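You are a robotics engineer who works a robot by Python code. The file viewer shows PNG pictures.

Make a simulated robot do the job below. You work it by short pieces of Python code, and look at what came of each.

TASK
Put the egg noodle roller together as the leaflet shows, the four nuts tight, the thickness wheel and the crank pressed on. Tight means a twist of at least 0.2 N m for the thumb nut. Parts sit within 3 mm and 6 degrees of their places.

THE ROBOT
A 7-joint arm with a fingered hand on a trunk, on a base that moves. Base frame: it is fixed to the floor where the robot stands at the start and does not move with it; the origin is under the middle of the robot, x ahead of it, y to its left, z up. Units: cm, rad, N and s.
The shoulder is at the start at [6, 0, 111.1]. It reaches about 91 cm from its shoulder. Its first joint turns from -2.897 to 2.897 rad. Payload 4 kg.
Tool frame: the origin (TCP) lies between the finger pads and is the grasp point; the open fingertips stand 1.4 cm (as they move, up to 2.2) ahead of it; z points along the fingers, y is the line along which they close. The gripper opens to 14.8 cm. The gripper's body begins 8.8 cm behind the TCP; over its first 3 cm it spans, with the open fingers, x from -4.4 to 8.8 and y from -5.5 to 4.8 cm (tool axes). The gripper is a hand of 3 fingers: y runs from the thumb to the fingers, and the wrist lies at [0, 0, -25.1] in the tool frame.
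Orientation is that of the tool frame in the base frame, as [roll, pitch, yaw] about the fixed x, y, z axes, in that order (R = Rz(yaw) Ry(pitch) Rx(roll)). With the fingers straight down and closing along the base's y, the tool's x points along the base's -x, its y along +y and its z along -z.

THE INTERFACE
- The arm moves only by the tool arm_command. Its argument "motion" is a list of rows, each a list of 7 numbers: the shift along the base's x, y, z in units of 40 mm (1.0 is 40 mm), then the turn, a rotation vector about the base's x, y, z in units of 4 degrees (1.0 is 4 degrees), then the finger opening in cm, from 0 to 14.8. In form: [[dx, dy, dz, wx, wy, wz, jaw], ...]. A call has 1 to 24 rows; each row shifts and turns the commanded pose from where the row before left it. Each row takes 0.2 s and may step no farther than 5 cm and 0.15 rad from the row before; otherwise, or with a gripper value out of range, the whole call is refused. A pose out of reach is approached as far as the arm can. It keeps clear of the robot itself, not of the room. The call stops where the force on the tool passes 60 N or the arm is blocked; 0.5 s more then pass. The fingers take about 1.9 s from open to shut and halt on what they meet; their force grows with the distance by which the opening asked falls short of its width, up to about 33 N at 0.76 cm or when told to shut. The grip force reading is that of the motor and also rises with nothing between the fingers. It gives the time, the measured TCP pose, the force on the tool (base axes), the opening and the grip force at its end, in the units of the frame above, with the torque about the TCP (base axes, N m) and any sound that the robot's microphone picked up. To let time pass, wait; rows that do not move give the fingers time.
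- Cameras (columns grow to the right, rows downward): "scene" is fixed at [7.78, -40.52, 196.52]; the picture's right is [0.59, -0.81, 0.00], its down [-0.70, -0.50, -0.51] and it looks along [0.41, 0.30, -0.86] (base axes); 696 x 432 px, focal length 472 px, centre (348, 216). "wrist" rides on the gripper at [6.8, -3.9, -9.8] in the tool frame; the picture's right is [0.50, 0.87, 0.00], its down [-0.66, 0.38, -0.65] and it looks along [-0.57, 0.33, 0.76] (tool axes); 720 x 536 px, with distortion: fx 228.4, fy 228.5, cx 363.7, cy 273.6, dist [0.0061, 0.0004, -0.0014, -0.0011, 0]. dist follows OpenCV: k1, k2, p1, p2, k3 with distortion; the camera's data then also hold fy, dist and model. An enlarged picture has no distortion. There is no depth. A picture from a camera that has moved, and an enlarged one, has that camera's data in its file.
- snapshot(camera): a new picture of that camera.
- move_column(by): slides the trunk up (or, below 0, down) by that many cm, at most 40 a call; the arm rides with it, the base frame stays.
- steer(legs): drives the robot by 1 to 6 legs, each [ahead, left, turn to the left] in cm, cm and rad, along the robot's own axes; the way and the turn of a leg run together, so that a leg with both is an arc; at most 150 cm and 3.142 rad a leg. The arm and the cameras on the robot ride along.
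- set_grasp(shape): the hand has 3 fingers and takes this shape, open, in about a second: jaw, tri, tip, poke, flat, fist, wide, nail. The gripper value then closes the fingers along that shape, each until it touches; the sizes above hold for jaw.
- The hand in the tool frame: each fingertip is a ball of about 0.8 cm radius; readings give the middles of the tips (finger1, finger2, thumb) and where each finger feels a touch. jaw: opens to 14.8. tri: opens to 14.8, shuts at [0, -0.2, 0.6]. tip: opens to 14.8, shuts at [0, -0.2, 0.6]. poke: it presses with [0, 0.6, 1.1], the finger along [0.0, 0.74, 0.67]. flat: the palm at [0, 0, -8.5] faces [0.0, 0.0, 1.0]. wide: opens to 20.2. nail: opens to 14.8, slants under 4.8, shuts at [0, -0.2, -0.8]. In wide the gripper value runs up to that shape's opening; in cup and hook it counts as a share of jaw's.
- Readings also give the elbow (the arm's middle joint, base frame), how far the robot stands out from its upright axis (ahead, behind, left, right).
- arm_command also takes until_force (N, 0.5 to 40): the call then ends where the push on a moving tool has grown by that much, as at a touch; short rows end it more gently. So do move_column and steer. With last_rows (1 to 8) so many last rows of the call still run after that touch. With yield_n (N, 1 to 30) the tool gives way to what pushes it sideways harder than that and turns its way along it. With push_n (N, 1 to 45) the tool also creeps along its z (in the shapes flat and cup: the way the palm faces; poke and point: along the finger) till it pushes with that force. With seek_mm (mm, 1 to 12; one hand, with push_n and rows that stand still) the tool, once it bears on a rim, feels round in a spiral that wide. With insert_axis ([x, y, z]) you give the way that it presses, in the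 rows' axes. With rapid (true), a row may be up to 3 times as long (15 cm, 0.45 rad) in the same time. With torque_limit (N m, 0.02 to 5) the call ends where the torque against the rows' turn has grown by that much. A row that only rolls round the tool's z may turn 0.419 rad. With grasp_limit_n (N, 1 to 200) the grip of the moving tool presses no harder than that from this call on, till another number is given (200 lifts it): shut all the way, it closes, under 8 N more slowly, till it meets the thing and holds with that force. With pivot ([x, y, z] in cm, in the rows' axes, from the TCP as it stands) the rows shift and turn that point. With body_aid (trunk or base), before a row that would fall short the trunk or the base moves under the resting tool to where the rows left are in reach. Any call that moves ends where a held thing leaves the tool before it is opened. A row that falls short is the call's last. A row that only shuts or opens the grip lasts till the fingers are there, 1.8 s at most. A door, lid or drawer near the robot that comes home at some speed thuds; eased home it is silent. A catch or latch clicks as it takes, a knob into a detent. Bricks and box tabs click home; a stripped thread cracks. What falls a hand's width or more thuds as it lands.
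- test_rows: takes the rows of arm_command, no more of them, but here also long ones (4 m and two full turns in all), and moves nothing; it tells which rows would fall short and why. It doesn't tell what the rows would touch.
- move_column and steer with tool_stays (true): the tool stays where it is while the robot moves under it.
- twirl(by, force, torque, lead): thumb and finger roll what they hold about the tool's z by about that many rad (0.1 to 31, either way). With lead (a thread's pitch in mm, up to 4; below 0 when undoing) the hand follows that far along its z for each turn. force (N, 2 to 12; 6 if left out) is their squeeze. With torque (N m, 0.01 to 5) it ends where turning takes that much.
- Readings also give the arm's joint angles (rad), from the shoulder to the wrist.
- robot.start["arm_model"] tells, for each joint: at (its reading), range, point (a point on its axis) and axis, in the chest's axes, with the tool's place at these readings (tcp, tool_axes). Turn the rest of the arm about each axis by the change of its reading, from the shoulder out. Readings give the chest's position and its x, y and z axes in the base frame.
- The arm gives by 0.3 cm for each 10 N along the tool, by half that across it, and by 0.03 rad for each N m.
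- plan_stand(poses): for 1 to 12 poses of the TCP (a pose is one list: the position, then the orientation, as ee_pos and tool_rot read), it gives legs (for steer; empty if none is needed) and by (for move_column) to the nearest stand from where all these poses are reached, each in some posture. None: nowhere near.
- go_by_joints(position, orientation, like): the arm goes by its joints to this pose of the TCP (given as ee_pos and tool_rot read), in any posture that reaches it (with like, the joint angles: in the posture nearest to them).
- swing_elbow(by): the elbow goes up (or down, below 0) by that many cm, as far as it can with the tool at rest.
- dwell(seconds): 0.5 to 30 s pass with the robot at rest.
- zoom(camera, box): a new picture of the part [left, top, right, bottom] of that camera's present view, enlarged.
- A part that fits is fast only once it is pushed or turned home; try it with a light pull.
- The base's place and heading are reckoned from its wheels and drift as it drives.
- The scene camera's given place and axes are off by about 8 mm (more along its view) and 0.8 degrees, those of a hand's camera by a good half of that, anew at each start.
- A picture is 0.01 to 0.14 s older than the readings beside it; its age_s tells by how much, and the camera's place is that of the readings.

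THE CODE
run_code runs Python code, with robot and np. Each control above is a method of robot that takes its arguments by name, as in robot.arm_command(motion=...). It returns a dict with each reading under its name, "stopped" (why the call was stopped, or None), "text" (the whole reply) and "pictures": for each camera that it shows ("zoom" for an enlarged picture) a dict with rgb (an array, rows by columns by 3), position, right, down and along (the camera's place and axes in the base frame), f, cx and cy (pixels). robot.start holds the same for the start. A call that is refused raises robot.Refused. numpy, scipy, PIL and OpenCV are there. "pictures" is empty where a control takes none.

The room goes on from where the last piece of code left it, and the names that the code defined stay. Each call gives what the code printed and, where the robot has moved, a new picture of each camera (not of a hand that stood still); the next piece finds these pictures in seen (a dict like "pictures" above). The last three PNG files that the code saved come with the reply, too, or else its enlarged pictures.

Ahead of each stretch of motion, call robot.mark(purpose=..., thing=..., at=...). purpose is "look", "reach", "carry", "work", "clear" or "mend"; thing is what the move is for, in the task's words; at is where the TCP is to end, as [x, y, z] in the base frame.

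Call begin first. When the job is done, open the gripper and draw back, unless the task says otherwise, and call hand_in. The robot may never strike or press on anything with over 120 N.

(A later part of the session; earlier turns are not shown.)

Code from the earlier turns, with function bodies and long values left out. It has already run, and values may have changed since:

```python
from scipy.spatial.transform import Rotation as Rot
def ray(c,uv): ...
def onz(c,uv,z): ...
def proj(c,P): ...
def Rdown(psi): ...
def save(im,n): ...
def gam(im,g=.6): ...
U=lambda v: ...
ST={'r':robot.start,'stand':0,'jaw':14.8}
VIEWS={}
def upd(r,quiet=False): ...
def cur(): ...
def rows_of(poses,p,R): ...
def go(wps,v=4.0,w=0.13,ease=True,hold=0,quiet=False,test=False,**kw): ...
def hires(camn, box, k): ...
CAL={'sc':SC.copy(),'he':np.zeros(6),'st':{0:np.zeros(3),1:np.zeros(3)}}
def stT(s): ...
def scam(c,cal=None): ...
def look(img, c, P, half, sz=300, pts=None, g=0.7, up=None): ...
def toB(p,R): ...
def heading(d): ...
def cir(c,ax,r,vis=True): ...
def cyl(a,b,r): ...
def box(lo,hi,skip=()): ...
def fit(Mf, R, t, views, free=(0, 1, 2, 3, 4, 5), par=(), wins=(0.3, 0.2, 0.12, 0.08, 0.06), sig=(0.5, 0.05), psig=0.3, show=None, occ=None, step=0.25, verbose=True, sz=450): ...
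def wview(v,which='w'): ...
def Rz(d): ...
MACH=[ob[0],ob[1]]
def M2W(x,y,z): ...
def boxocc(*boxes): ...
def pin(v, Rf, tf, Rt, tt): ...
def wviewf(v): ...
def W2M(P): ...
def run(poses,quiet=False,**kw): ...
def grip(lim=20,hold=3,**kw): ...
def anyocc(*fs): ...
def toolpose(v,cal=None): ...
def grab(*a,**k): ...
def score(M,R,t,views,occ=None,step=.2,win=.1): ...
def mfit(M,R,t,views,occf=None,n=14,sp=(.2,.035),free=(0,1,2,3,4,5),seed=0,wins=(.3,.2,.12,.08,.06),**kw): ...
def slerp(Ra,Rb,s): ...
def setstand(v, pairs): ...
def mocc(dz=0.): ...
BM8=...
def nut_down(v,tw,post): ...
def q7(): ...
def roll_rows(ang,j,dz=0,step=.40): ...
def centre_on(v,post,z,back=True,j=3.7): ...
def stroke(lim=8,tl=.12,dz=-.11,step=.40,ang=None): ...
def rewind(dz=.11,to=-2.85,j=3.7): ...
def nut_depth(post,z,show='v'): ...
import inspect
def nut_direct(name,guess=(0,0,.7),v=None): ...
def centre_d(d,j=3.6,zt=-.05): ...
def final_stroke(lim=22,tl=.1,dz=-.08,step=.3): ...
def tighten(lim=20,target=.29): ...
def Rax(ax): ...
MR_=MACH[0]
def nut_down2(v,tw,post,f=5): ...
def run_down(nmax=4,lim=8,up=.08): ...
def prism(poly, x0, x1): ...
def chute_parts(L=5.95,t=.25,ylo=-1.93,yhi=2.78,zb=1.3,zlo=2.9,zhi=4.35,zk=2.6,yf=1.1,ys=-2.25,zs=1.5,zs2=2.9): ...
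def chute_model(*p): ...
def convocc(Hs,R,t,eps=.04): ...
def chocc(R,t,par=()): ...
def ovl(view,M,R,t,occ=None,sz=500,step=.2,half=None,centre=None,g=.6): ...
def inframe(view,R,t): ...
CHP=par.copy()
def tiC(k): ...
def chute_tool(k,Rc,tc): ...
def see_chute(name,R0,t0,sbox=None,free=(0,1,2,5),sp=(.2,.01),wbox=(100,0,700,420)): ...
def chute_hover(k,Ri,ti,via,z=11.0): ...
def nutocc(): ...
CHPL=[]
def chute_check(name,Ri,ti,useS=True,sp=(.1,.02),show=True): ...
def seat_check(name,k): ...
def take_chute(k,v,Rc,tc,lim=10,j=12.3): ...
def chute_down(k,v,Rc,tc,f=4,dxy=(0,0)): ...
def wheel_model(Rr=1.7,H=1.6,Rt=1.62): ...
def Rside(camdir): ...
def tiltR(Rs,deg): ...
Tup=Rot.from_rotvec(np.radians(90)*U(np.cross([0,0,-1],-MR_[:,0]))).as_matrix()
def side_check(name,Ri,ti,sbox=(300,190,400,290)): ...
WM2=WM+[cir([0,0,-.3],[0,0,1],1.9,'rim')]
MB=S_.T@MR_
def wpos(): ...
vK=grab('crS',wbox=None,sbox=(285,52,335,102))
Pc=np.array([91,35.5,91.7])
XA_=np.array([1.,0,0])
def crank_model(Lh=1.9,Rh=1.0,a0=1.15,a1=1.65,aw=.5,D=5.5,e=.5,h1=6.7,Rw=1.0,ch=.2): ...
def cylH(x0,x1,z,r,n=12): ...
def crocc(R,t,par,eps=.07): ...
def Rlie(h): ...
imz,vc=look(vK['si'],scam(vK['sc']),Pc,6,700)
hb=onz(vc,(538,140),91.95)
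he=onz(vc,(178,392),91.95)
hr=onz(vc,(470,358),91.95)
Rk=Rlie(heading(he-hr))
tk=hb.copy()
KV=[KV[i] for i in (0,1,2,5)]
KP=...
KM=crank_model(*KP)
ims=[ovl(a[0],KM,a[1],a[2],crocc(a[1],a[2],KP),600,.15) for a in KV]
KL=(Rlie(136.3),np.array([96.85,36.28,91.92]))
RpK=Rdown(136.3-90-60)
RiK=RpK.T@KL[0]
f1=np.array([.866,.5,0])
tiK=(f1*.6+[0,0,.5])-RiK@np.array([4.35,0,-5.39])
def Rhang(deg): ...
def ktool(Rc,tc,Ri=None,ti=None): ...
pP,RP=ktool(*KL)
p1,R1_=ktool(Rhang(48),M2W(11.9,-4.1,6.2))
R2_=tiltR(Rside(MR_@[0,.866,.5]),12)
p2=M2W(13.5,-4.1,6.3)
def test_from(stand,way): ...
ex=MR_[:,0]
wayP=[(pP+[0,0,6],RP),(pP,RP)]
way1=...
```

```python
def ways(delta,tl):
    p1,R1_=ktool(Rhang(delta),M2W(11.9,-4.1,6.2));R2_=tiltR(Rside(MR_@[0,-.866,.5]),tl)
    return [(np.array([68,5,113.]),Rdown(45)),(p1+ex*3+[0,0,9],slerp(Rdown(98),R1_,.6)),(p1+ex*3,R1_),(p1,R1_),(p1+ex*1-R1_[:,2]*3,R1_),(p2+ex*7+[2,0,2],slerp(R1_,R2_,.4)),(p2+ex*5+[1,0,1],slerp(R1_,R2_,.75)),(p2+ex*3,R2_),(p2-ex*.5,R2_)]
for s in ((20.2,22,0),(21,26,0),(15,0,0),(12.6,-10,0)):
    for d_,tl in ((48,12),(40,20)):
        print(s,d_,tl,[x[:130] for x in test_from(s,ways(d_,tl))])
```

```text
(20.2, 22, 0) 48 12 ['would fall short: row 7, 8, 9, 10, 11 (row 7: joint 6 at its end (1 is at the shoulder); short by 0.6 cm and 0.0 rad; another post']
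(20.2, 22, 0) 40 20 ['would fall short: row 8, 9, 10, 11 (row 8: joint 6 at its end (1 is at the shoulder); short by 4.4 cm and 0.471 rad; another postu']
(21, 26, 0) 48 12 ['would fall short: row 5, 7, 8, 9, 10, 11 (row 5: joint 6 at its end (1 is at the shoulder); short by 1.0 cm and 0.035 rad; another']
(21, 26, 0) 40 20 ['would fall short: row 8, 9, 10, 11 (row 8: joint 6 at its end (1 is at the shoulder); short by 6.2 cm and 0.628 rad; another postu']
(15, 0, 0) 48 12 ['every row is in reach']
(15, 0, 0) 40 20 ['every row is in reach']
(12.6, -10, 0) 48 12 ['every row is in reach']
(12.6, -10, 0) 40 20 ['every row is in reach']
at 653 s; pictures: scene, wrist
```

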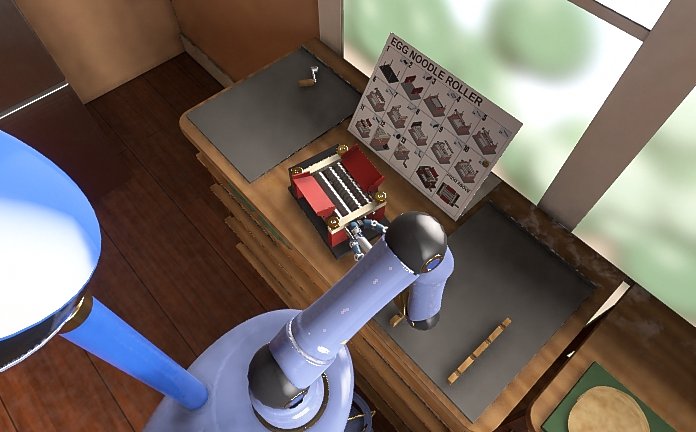

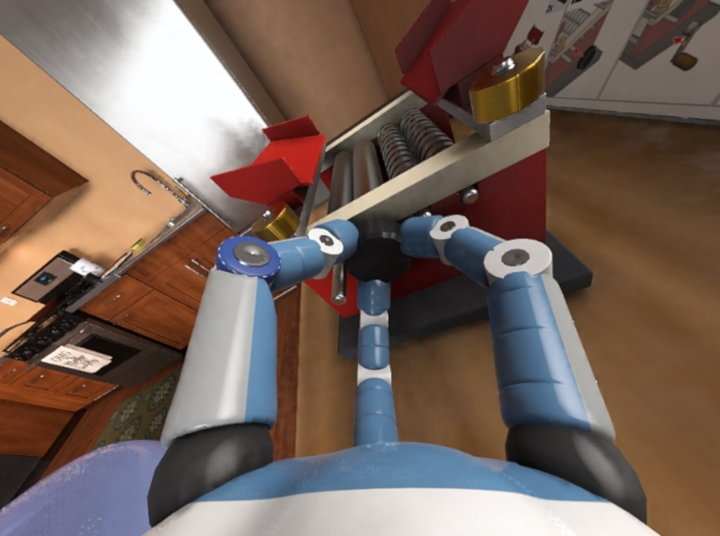

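```python
p0,R0=cur();e=MB[:,0]
robot.mark(purpose='clear',thing='thickness wheel',at=(p0+e*4).tolist())
r=run([(p0-e*.3,R0,0),(p0-e*.3,R0,4.2),(p0-e*.2,R0,5.0),(p0+e*.9,R0,5.0),(p0+e*2.6,R0,5.0),(p0+e*4+[0,0,.5],R0,5.0)])
v=grab('whs',wbox=(40,0,700,440),wk=3,sbox=(300,190,400,290))
oc=anyocc(mocc(),nutocc(),boxocc((MR_,M2W(10.6,-1.5,6.2),[-.9,-2,-2],[.9,2,2])),*[chocc(*q,CHP) for q in CHPL])
Rf,tf=fit(BM8,*MACH,[wview(v)],step=.15,occ=oc,free=(0,1,2,3,4,5),sig=(.5,.006),wins=(.6,.4,.3,.2,.12,.08,.06));pin(v,Rf,tf,*MACH)
im,c=hires('wrist',(310,150,450,290),6);v2=dict(v,wi=im,wc=c);Vv=[wviewf(v2),wview(v,'s')]
Rq,tq=mfit(WM2,Tup,M2W(11.5,-1.53,6.2),Vv,n=10,sp=(.15,.03),step=.08,sig=(.25,.04),wins=(.25,.15,.1,.08))
print('wheel outer face',W2M(tq),'axis',MR_.T@Rq[:,2])
S3=[cyl([-3,0,0],[-.1,0,0],.38),cir([0,0,0],[1,0,0],.3),cir([-.08,0,0],[1,0,0],.38,'rim')]
_,ts=fit(S3,MR_,M2W(13.2,-4.1,6.2),Vv,free=(0,1,2),step=.05,sig=(.1,.01),wins=(.15,.1,.05));print('drive shaft end',W2M(ts))
save(np.hstack([ovl(w,WM2,Rq,tq,None,650,.2,4.2,M2W(11,-2,6.2)) for w in Vv]),'v')
```

```text
t=655.5 p [52.94, -13.55, 98.71] psi -28.0 tilt 85.8 F [0.2, -0.1, -0.3] T [0.0, 0.02, 0.02] w 4.95 g 0.1 
    joints allow a turn about the tool's z of: [3.491, -2.443]
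fit: n 902 inl 0.98 t [59.65  0.14 91.63] dt [-0.34  0.02  0.01] drot [0.31 0.18 0.43] par [] sd [0.01, 0.02, 0.01, 0.04, 0.07, 0.09]
scores [180, 180, 180, 179, 179, 179, 163, 128] spread of best 3 [0. 0. 0.]
wheel outer face [11.69 -1.52  6.25] axis [ 1.   -0.    0.02]
fit: n 438 inl 0.82 t [ 51.32 -10.75  97.83] dt [-0.05 -0.05  0.02] drot [0. 0. 0.] par [] sd [0.01, 0.02, 0.01]
drive shaft end [13.27 -4.13  6.22]
at 655 s; pictures: scene, wrist, v.png
```

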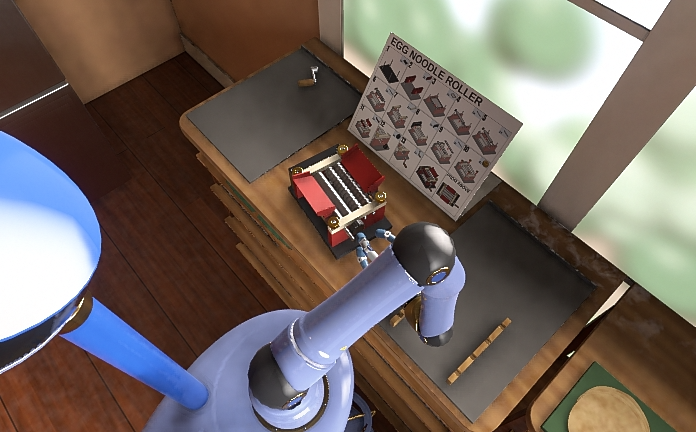

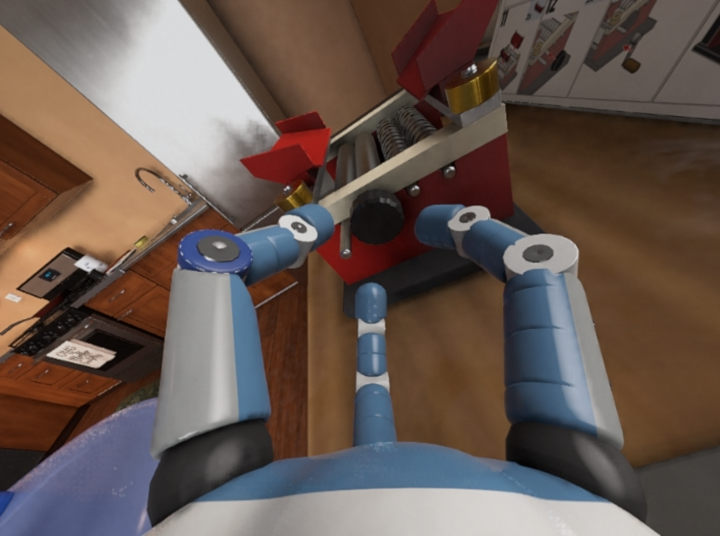

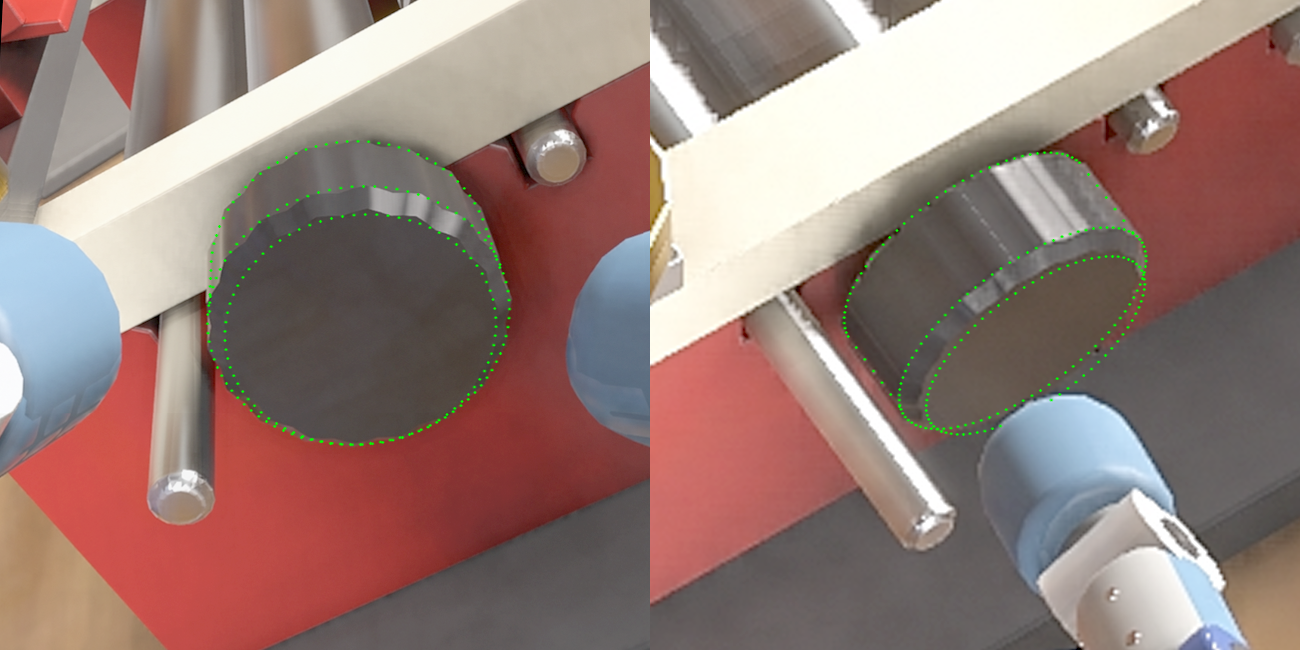

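```python
p0,R0=cur();Rv=Rdown(-13)
pb_,_=toB(pP,RP)
robot.mark(purpose='reach',thing='crank',at=pb_.tolist())
wps=[(p0+[0,-2.5,4.5],slerp(R0,Rv,.25),4.8),(np.array([58,-18,108.]),slerp(R0,Rv,.7),4.6),(np.array([64,-14,111.]),Rv,4.4)]
go(wps,test=True)
r=go(wps,v=3.5,w=.13)
x0,y0,h0=ST['r']['robot x, y, heading'];d=Rz(-np.degrees(h0))@np.array([21.0-x0,27-y0,0])
r=upd(robot.steer(legs=[[float(d[0]),float(d[1]),0.]]));print(r['robot x, y, heading'])
ST['stand']=5;CAL['st'][5]=CAL['st'][3].copy()
v=grab('s5',wbox=(40,0,700,440),wk=3,sbox=(300,40,420,200))
save(gam(v['wi']),'v')
```

```text
16 every row is in reach
fingertips at the last pose, as now bent (base frame): [[66.3, -11.6, 110.3], [64.9, -17.2, 110.3], [60.8, -13.2, 110.4]]
t=659.1 p [64.06, -13.89, 111.04] psi -13.1 tilt 0.3 F [0.2, 0.6, -1.1] T [-0.04, -0.01, 0.01] w 4.51 g 0.1 
    joints allow a turn about the tool's z of: [3.491, -3.491]
t=662.4 p [74.91, 32.91, 111.11] psi -12.8 tilt 0.4 F [-0.4, -0.3, 0.3] T [-0.02, -0.01, 0.0] w 4.51 g 0.0 
[21.43, 26.74, 0.013]
at 662 s; pictures: scene, wrist, v.png
```

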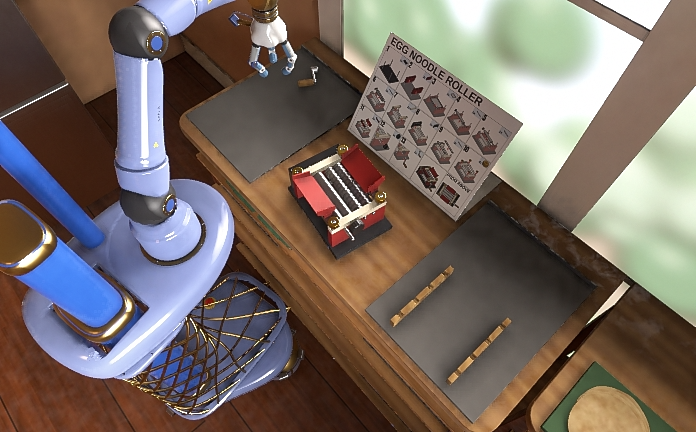

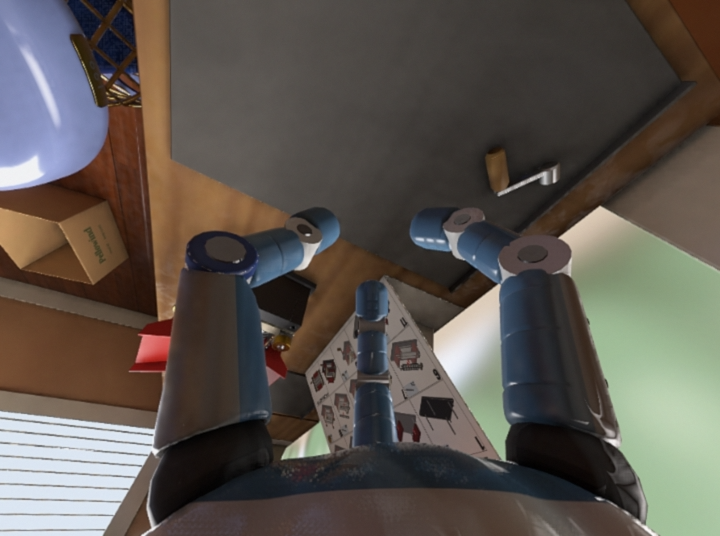

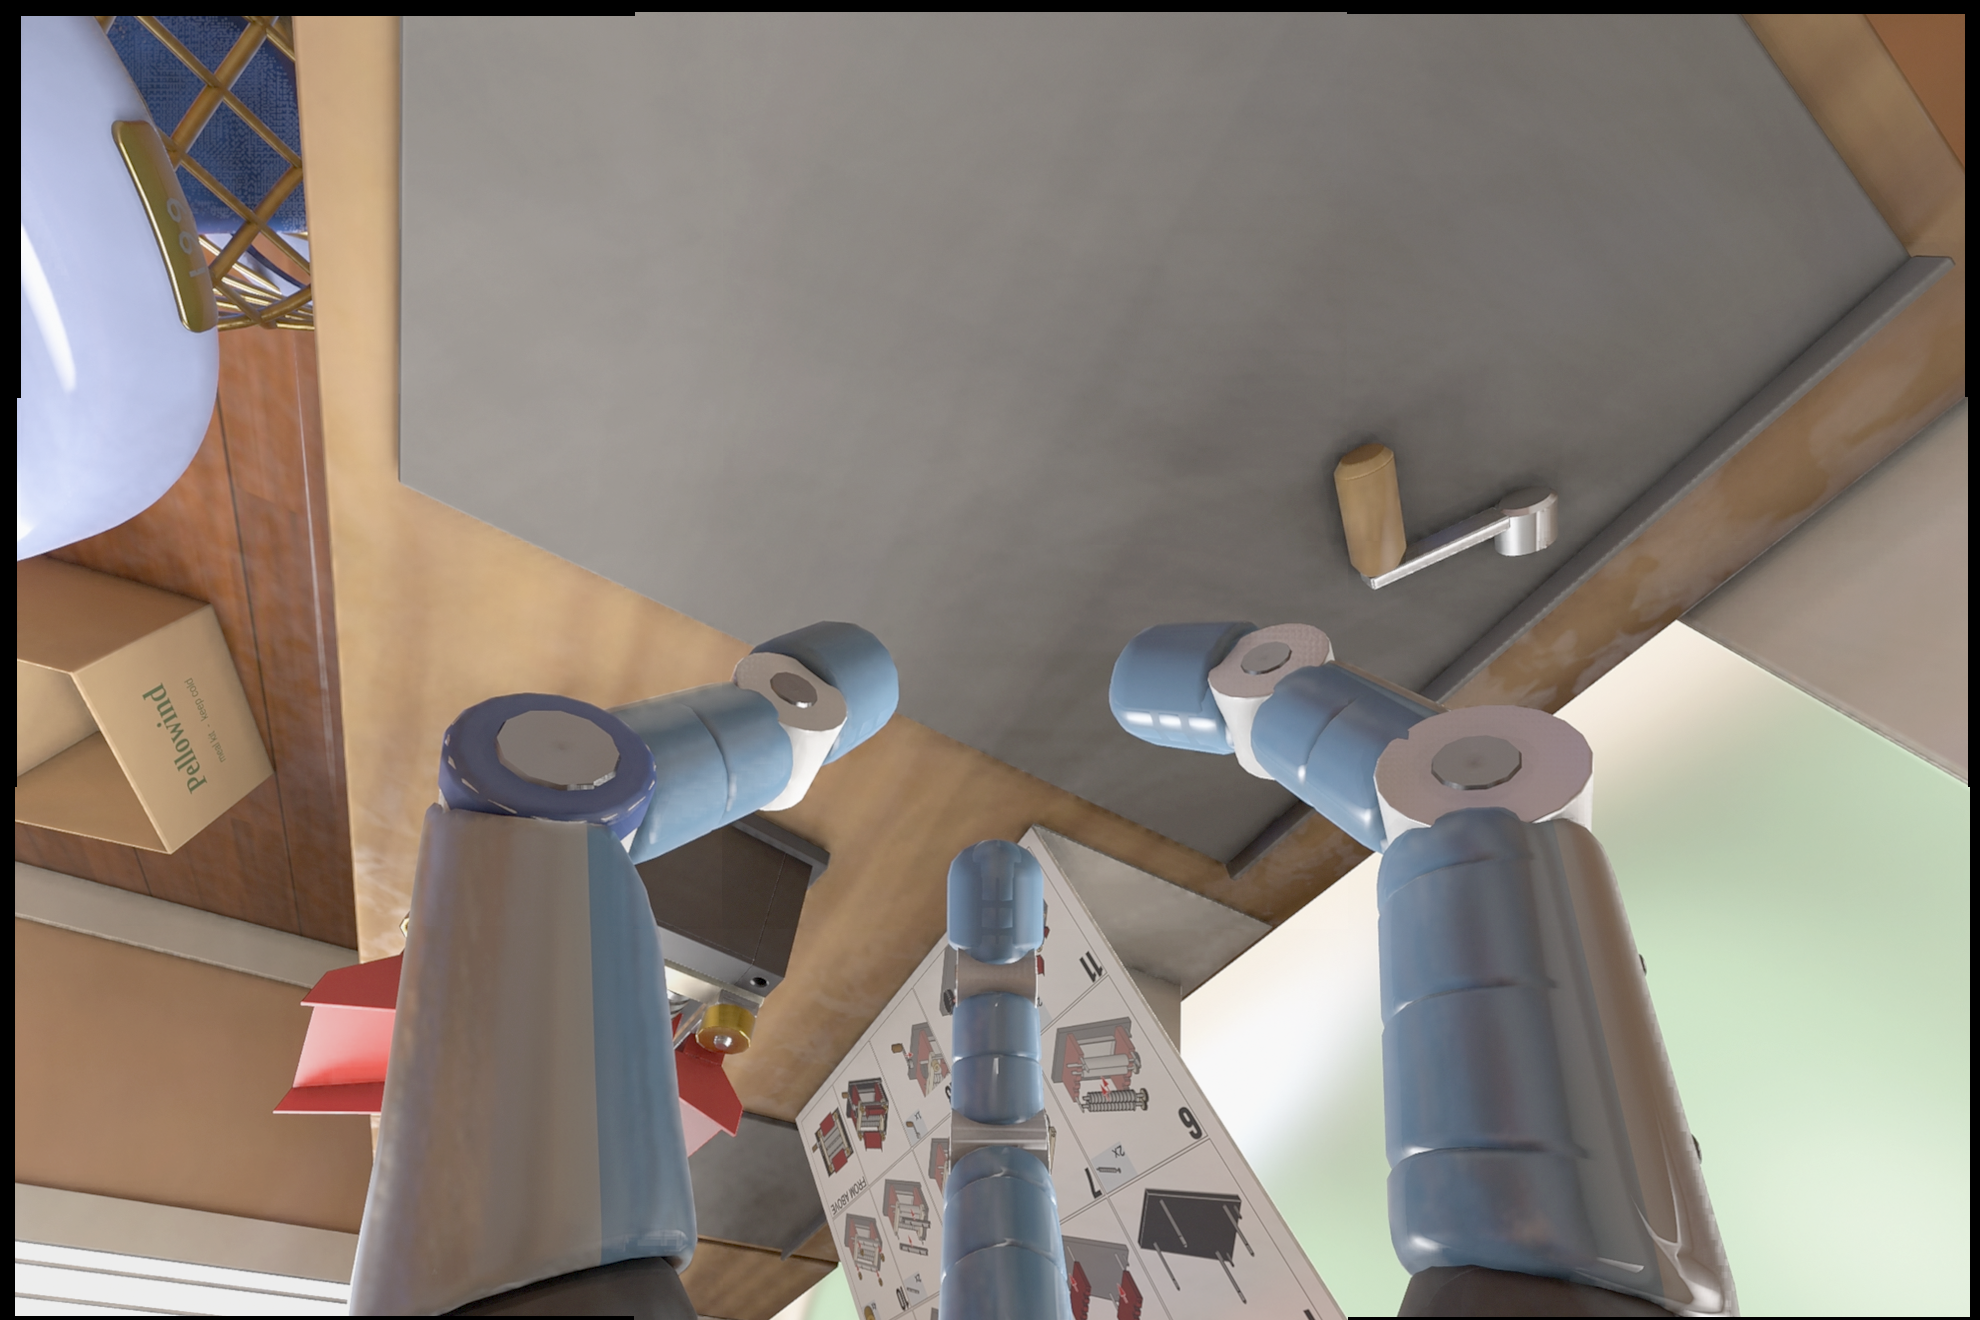

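```python
Rq,tq=mfit(KM,*KL,[wview(v)],occf=lambda R,t:crocc(R,t,KP),n=10,sp=(.3,.01),free=(0,1,5),wins=(.6,.4,.25,.15,.1),step=.12,sig=(.6,.03))
print(tq-KL[1],heading(Rq[:,0]))
tiK=(f1*.6+[0,0,.5])-RiK@np.array([4.4,0,-5.39])
pP,RP=ktool(Rq,tq);pb,Rb=toB(pP+[0,0,2.2],RP)
wps=[(pb+[-3,-.5,5],Rb,5.0),(pb,Rb,5.0)]
go(wps,test=True)
r=go(wps,v=3.5)
def see_crank(name,R0,t0,free=(0,1,2,5),sp=(.15,.01),sbox=None):
    v=grab(name,wbox=(200,60,620,360),wk=4,sbox=sbox);V_=[wview(v)]
    Rc,tc=mfit(KM,R0,t0,V_,occf=lambda R,t:crocc(R,t,KP),n=10,sp=sp,free=free,wins=(.35,.2,.12,.08,.05),step=.08)
    save(ovl(V_[0],KM,Rc,tc,crocc(Rc,tc,KP),800,.15),'v');p,R=toolpose(v)
    print('in tool',R.T@(tc-p),np.degrees(Rot.from_matrix(R.T@Rc@RiK.T).as_rotvec()),'tips in crank',[(Rc.T@(p+R@np.array(f)-tc)).round(2) for f in ST['r']['fingertips']]);return v,Rc,tc
v,Rc,tc=see_crank('kh',Rq,tq);print(tc,tiK)
```

```text
scores [199, 198, 197, 193, 88, 85, 84, 83] spread of best 3 [0.01 0.01 0.  ]
[0.07 0.56 0.  ] 136.71558753033938
7 every row is in reach
fingertips at the last pose, as now bent (base frame): [[91.6, 38.3, 93.9], [90.5, 33.2, 93.9], [86.7, 36.8, 93.9]]
t=664.4 p [89.66, 35.98, 94.51] psi -13.0 tilt 0.2 F [0.4, 0.5, 0.5] T [-0.02, 0.02, 0.0] w 5.01 g 0.1 
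    joints allow a turn about the tool's z of: [2.967, -3.665]
scores [98, 96, 96, 96, 95, 95, 95, 94] spread of best 3 [0.   0.   0.01]
in tool [3.13 6.78 2.64] [-0.08  0.13  0.23] tips in crank [array([ 4.29,  2.07, -2.86]), array([ 1.43,  2.05, -7.85]), array([ 7.15,  2.1 , -7.75])]
[96.96 36.96 91.9 ] [2.99 6.81 0.5 ]
at 664 s; pictures: scene, wrist, v.png
```

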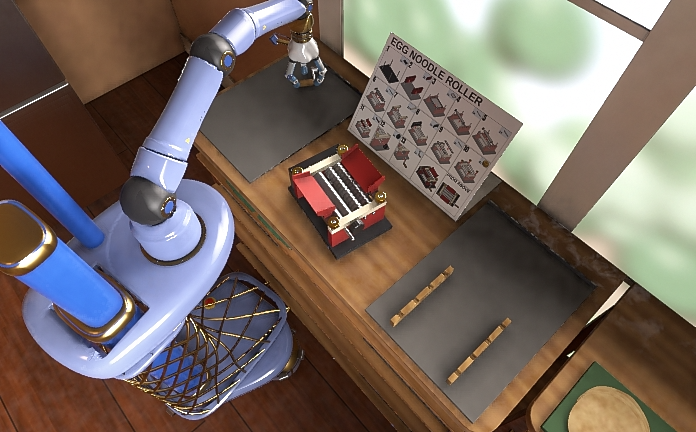

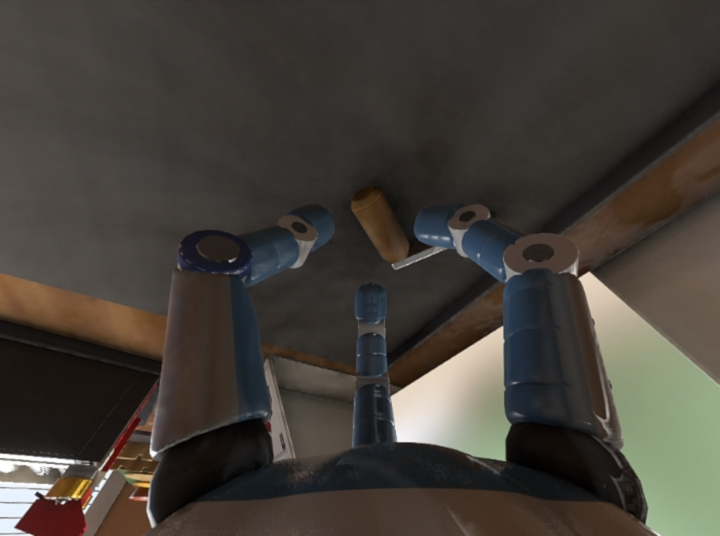

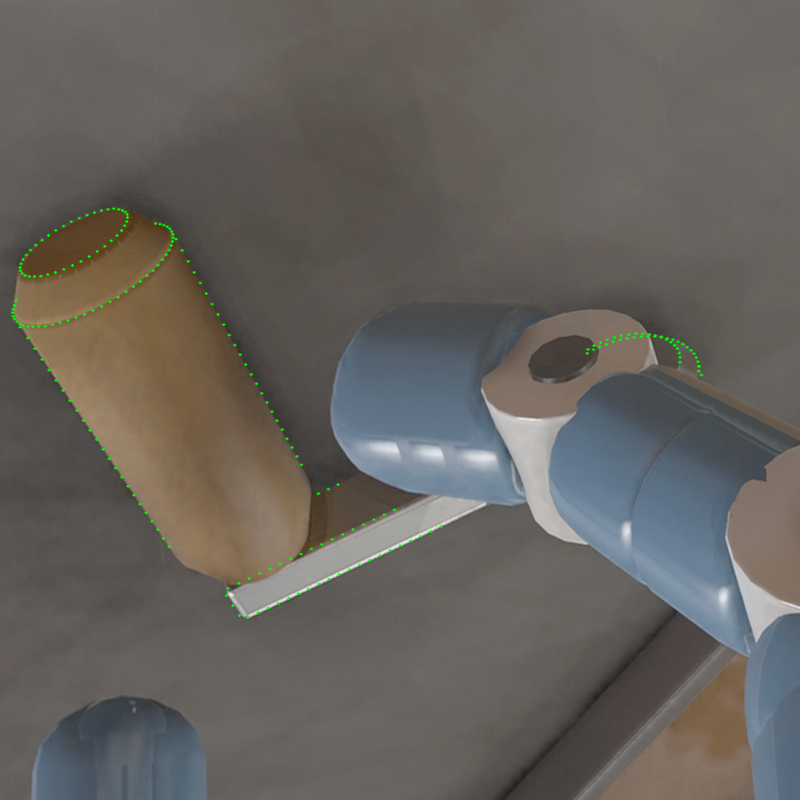

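```python
pw,Rw=ktool(Rc,tc);p,R=toolpose(v);p0,R0=cur();S_=stT(CAL['st'][ST['stand']])[0]
pn=p0+S_.T@(pw-p);Rn=S_.T@Rw@R.T@S_@R0;dz=p0[2]-pn[2]
r=run([(pn+[0,0,dz*s],Rn,j) for s,j in((.7,5.0),(.4,5.0),(.18,4.6),(.06,4.2),(0,4.2))],until_force=3)
r=grip(18,3)
v,Rc,tc=see_crank('kg',Rc,tc,free=(0,1,2,3,4,5),sp=(.12,.02),sbox=(285,52,335,102))
```

```text
t=666.0 p [89.52, 36.11, 92.37] psi -13.3 tilt 0.4 F [-0.3, -0.2, 0.8] T [0.02, -0.03, -0.03] w 4.04 g 0.0 
    touch: [[2.35, 1.12, 1.52], [-2.52, 0.99, 1.55], -]
    joints allow a turn about the tool's z of: [2.967, -3.665]
t=667.7 p [89.56, 36.12, 92.38] psi -13.3 tilt 0.4 F [0.8, -0.6, -0.3] T [0.02, -0.04, 0.02] w 2.27 g 18.0 
    mean force: [0.3, -0.12, 0.52]
    touch: [[1.31, 0.92, 0.45], [-0.48, 0.16, 0.02], [0.32, -0.84, 0.24]]
    joints allow a turn about the tool's z of: [2.967, -3.665]
tips [[1.6, 1.34, 0.67], [-0.85, -0.17, -0.02], [0.0, -1.13, 0.28]]
scores [35, 32, 30, 26, 24, 24, 23, 20] spread of best 3 [0.13 1.37 0.73]
in tool [1.61 7.53 1.11] [ -0.21 -12.81  10.29] tips in crank [array([ 4.66,  0.33, -4.08]), array([ 4.17,  0.43, -7.  ]), array([ 5.48,  0.31, -6.93])]
at 668 s; pictures: scene, wrist, v.png
```

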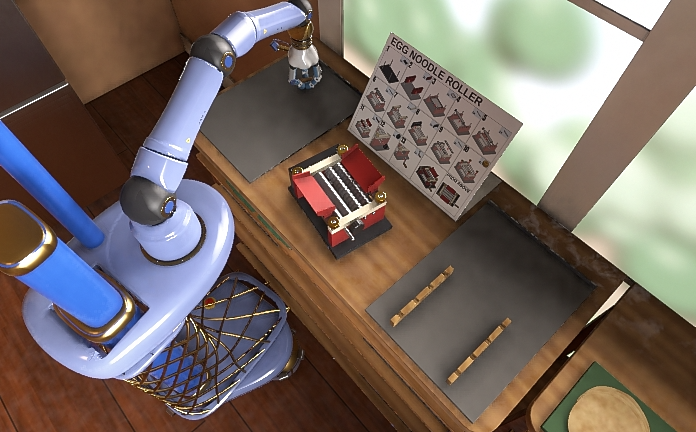

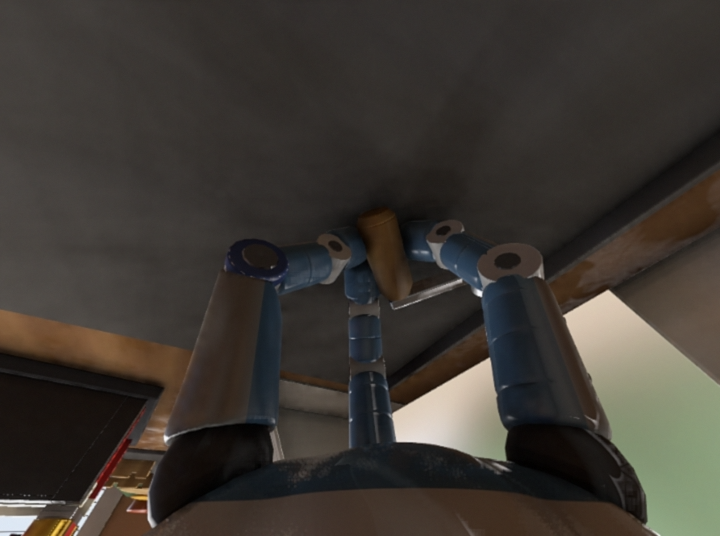

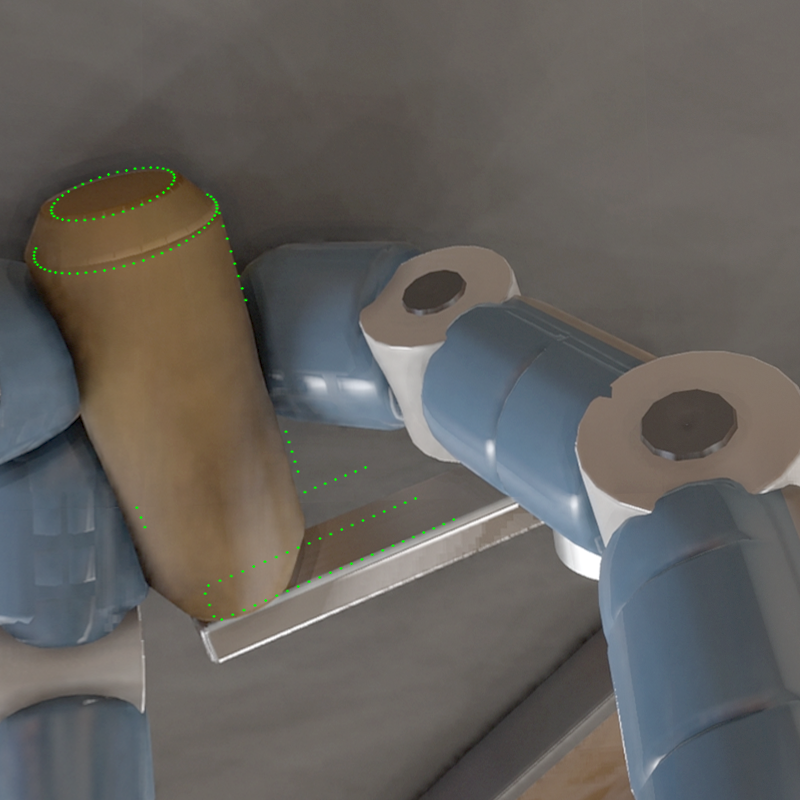

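```python
p,R=toolpose(v)
best=[]
for yaw in (0,8,16):
  for dx in (0,.5):
    Rg=R@Rz(yaw)@RiK;tg=p+R@(f1*(1.0+0*dx)+[0,0,.45])-Rg@np.array([4.6+dx,0,-5.39])
    Rc_,tc_=mfit(KM,Rg,tg,[wview(v)],occf=lambda R,t:crocc(R,t,KP),n=8,sp=(.2,.04),wins=(.35,.2,.12,.08,.05),step=.08)
    best.append((score(KM,Rc_,tc_,[wview(v)],crocc(Rc_,tc_,KP)),Rc_,tc_))
best.sort(key=lambda b:-b[0])
for s_,Rc_,tc_ in best[:4]: print(int(s_),R.T@(tc_-p),np.degrees(Rot.from_matrix(R.T@Rc_@RiK.T).as_rotvec()),[(Rc_.T@(p+R@np.array(f)-tc_)-[0,0,-5.39]).round(2) for f in ST['r']['touch']],tc_[2],(tc_+Rc_@[4.4,0,-5.39])[2])
_,Rc,tc=best[0]
save(np.hstack([ovl(wview(v),KM,Rc,tc,crocc(Rc,tc,KP),700,.15),ovl(wview(v,'s'),KM,Rc,tc,crocc(Rc,tc,KP),700,.15)]),'v')
```

```text
scores [38, 38, 37, 35, 25, 22, 21, 20] spread of best 3 [0.14 1.81 0.94]
scores [40, 40, 36, 32, 29, 26, 25, 21] spread of best 3 [0.32 1.32 1.27]
scores [40, 34, 33, 32, 29, 27, 22, 19] spread of best 3 [0.34 1.2  1.68]
scores [53, 50, 49, 48, 39, 28, 24, 17] spread of best 3 [0.06 0.13 0.04]
scores [45, 39, 37, 36, 32, 28, 21, 18] spread of best 3 [0.24 0.81 1.3 ]
scores [54, 53, 52, 49, 47, 41, 25, 13] spread of best 3 [0.01 0.04 0.02]
54 [1.27 7.61 0.65] [  1.94 -12.42  12.24] [array([ 4.97, -0.17,  0.92]), array([ 4.31, -0.17, -0.96]), array([ 5.6 , -0.27, -1.01])] 91.67864642613905 92.24287674243183
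53 [1.23 7.63 0.67] [  1.7  -12.76  12.37] [array([ 5.  , -0.12,  0.91]), array([ 4.33, -0.13, -0.96]), array([ 5.63, -0.22, -1.02])] 91.65680423926771 92.2016214673637
45 [1.1  7.41 1.03] [  0.87 -15.32  13.81] [array([4.75, 0.31, 0.94]), array([ 4.04,  0.22, -0.91]), array([ 5.33,  0.17, -1.  ])] 91.29894534727326 91.80032793244058
40 [ 2.97  7.56 -0.16] [-4.62 -3.15  0.42] [array([ 4.93, -0.16,  0.6 ]), array([ 4.64,  0.23, -1.33]), array([ 5.92,  0.13, -1.15])] 92.49429568411264 92.06125699915896
at 668 s; pictures: v.png
```

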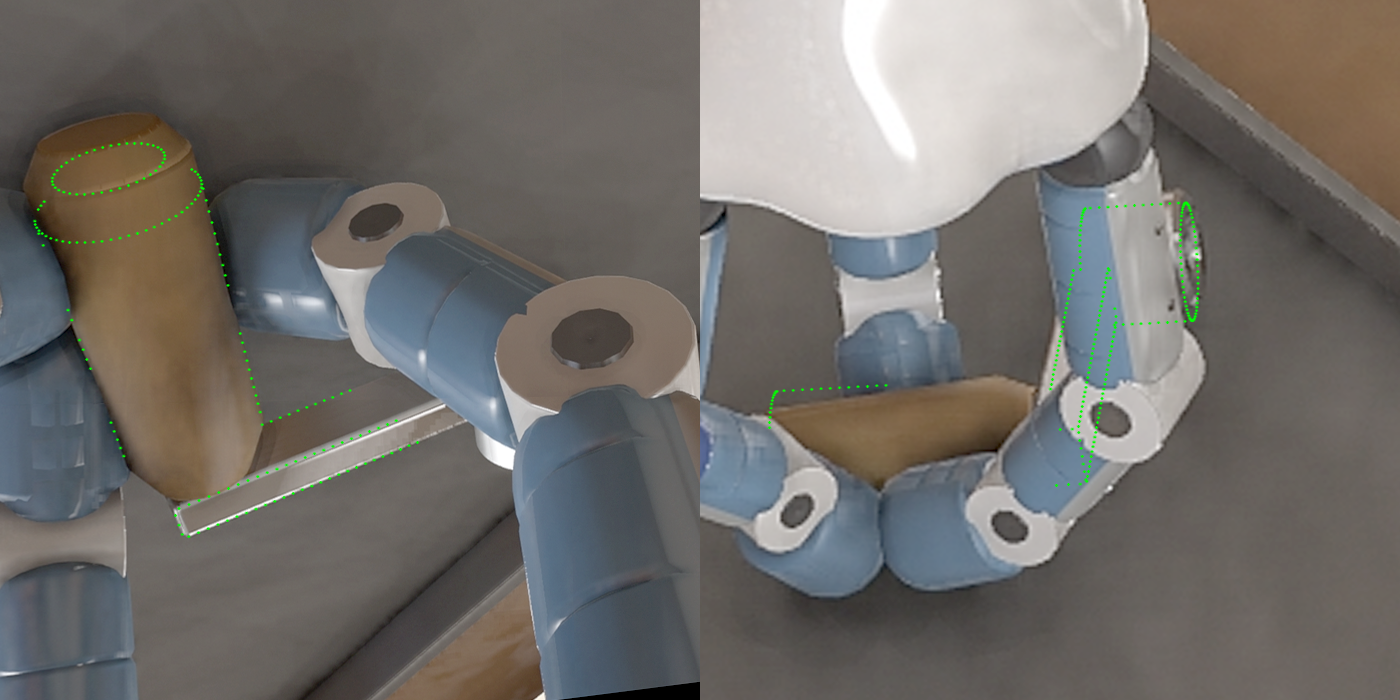

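```python
p0,R0=cur()
robot.mark(purpose='carry',thing='crank',at=p1.tolist())
r=run([(p0+[0,0,z],R0,0) for z in(.4,1.2,2.5)]);print(r['fingertips'])
if len(r['touch'])==3:
    r=go([(p0+[-4,0,9],Rdown(-2)),(np.array([76,33,111.]),Rdown(35))],v=3.2,w=.1);print(r['fingertips'])
v=grab('kl',wbox=(300,170,540,350),wk=5,sbox=(235,35,315,115))
p,R=toolpose(v);cen=p+R@[1.5,2.5,.4]
A_,ca=look(*wview(v)[:2],cen,5.5,750);B_,cb=look(*wview(v,'s')[:2],cen,6.5,750)
save(np.hstack([A_,B_]),'v')
```

```text
t=668.8 p [89.62, 36.28, 94.81] psi -13.3 tilt 0.4 F [-0.5, 0.1, -0.9] T [0.02, 0.03, -0.01] w 2.22 g 17.9 
    touch: [[1.45, 1.02, 0.37], [-0.45, -0.03, 0.04], [0.2, -0.7, 0.15]]
    joints allow a turn about the tool's z of: [2.967, -3.665]
[[1.7, 1.29, 0.58], [-0.79, -0.23, 0.04], [-0.09, -1.12, 0.17]]
t=671.2 p [75.95, 32.91, 111.05] psi 35.0 tilt 0.3 F [0.1, -0.1, -0.9] T [0.0, 0.0, 0.01] w 2.25 g 18.3 
    touch: [[1.57, 0.75, 0.39], [-0.25, -0.04, 0.05], [0.32, -0.78, 0.17]]
    joints allow a turn about the tool's z of: [4.189, -2.618]
[[1.89, 1.07, 0.55], [-0.83, -0.15, -0.05], [-0.09, -1.12, 0.17]]
at 671 s; pictures: scene, wrist, v.png
```

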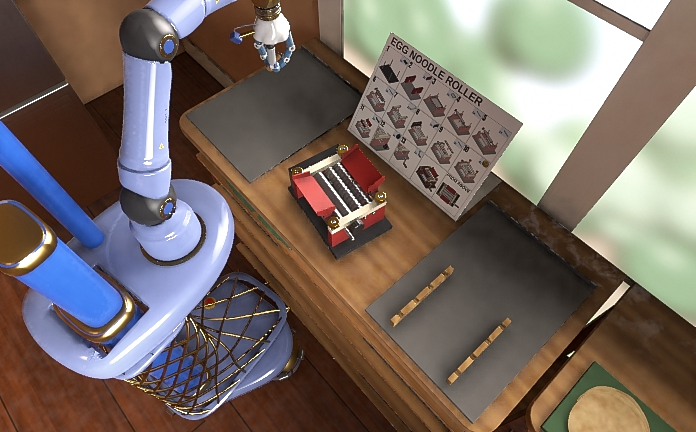

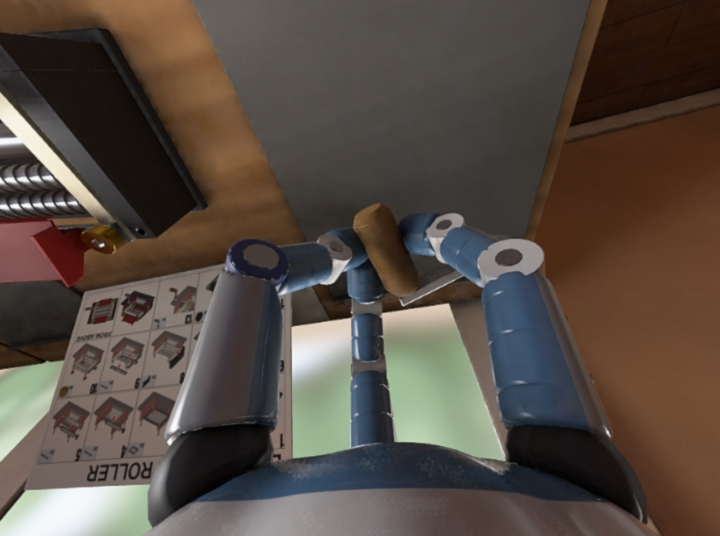

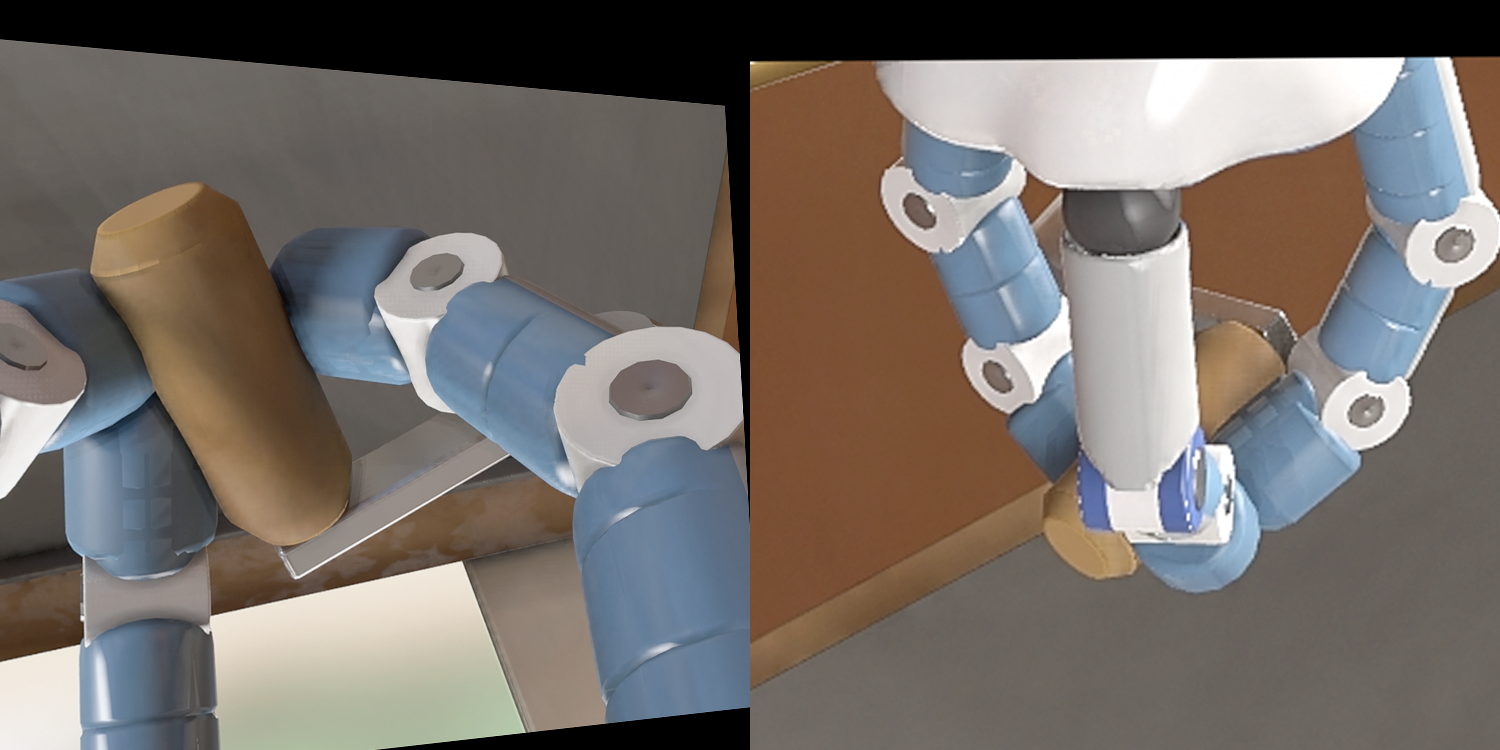

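```python
from scipy.optimize import least_squares
Lh,Rh,a0,a1,aw,D_,e_,h1,Rw_,ch=KP
def linedist(c,Pa,Pb,uv):
    a,b=proj(c,np.array([Pa,Pb]));n=U(np.array([-(b-a)[1],(b-a)[0],0]))[:2];return (np.array(uv)-a)@n
def cyldist(c,Pa,Pb,rr,uv):
    o,d=ray(c,uv);ax=U(Pb-Pa);n=U(np.cross(d,ax));return (abs((Pa-o)@n)-rr)*c['f']/np.linalg.norm(Pa-o)
def resid(x):
    Rc=Rot.from_rotvec(x[3:]).as_matrix()@R@RiK;tc=p+R@tiK+x[:3];W=lambda *q:Rc@np.array(q)+tc;o=[]
    o+=list(proj(ca,np.array([W(h1,0,-D_)]))[0]-[153,210])
    o+=list(proj(ca,np.array([W(a0,aw,-D_-e_)]))[0]-[296,577])
    o+=[linedist(ca,W(a1,aw,-6),W(a1,aw,0),u) for u in((345,517),(490,438))]
    o+=[linedist(ca,W(a0,aw,-6),W(a0,aw,0),u) for u in((330,557),(510,455))]
    o+=[linedist(ca,W(a1,-aw,-6),W(a1,-aw,0),u) for u in((352,461),(450,413))]
    o+=[cyldist(ca,W(3,0,-D_),W(6,0,-D_),1.0,u) for u in((245,212),(349,458),(97,280),(222,510))]
    o+=list((proj(cb,np.array([W(h1,0,-D_)]))[0]-[322,552])*.2)
    return np.array(o)
s=min([least_squares(resid,np.r_[0,0,0,np.random.default_rng(i).normal(size=3)*.3]) for i in range(8)],key=lambda s:s.cost)
print(s.fun.round(1));Rc=Rot.from_rotvec(s.x[3:]).as_matrix()@R@RiK;tc=p+R@tiK+s.x[:3]
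w0=wview(v)
def rep(Rc,tc): print('in tool',R.T@(tc-p),np.degrees(Rot.from_matrix(R.T@Rc@RiK.T).as_rotvec()),'touch',[(Rc.T@(p+R@np.array(f)-tc)-[0,0,-5.39]).round(2) for f in ST['r']['touch']])
rep(Rc,tc)
Sx=w0[2].copy();Sx[:,3]*=.8;w1=(w0[0],w0[1],Sx)
Rc,tc=fit(KM,Rc,tc,[w1],occ=crocc(Rc,tc,KP),wins=(.12,.08,.05),step=.06,sig=(.2,.04));rep(Rc,tc)
save(np.hstack([ovl((w0[0],w0[1],None),KM,Rc,tc,crocc(Rc,tc,KP),750,.15),ovl((*wview(v,'s')[:2],None),KM,Rc,tc,crocc(Rc,tc,KP),750,.15)]),'v')
```

```text
[ 1.   1.2 -4.9  3.1  4.2  4.4 -1.3 -3.2 -2.7  1.4  1.4 -4.4  0.2  2.  -1.1 -4. ]
in tool [2.72 7.14 0.37] [ -3.3  -16.98   3.8 ] touch [array([ 4.68, -0.06,  0.89]), array([ 4.3 , -0.23, -1.08]), array([ 5.24, -0.14, -1.02])]
fit: n 487 inl 0.86 t [ 80.2   38.72 110.71] dt [-0.12 -0.01 -0.02] drot [-1.97 -0.38 -0.16] par [] sd [0.01, 0.01, 0.02, 0.33, 0.38, 0.16]
in tool [2.78 7.03 0.39] [ -2.54 -18.84   3.78] touch [array([ 4.57, -0.19,  0.92]), array([ 4.2 , -0.43, -1.05]), array([ 5.13, -0.33, -0.98])]
at 671 s; pictures: v.png
```

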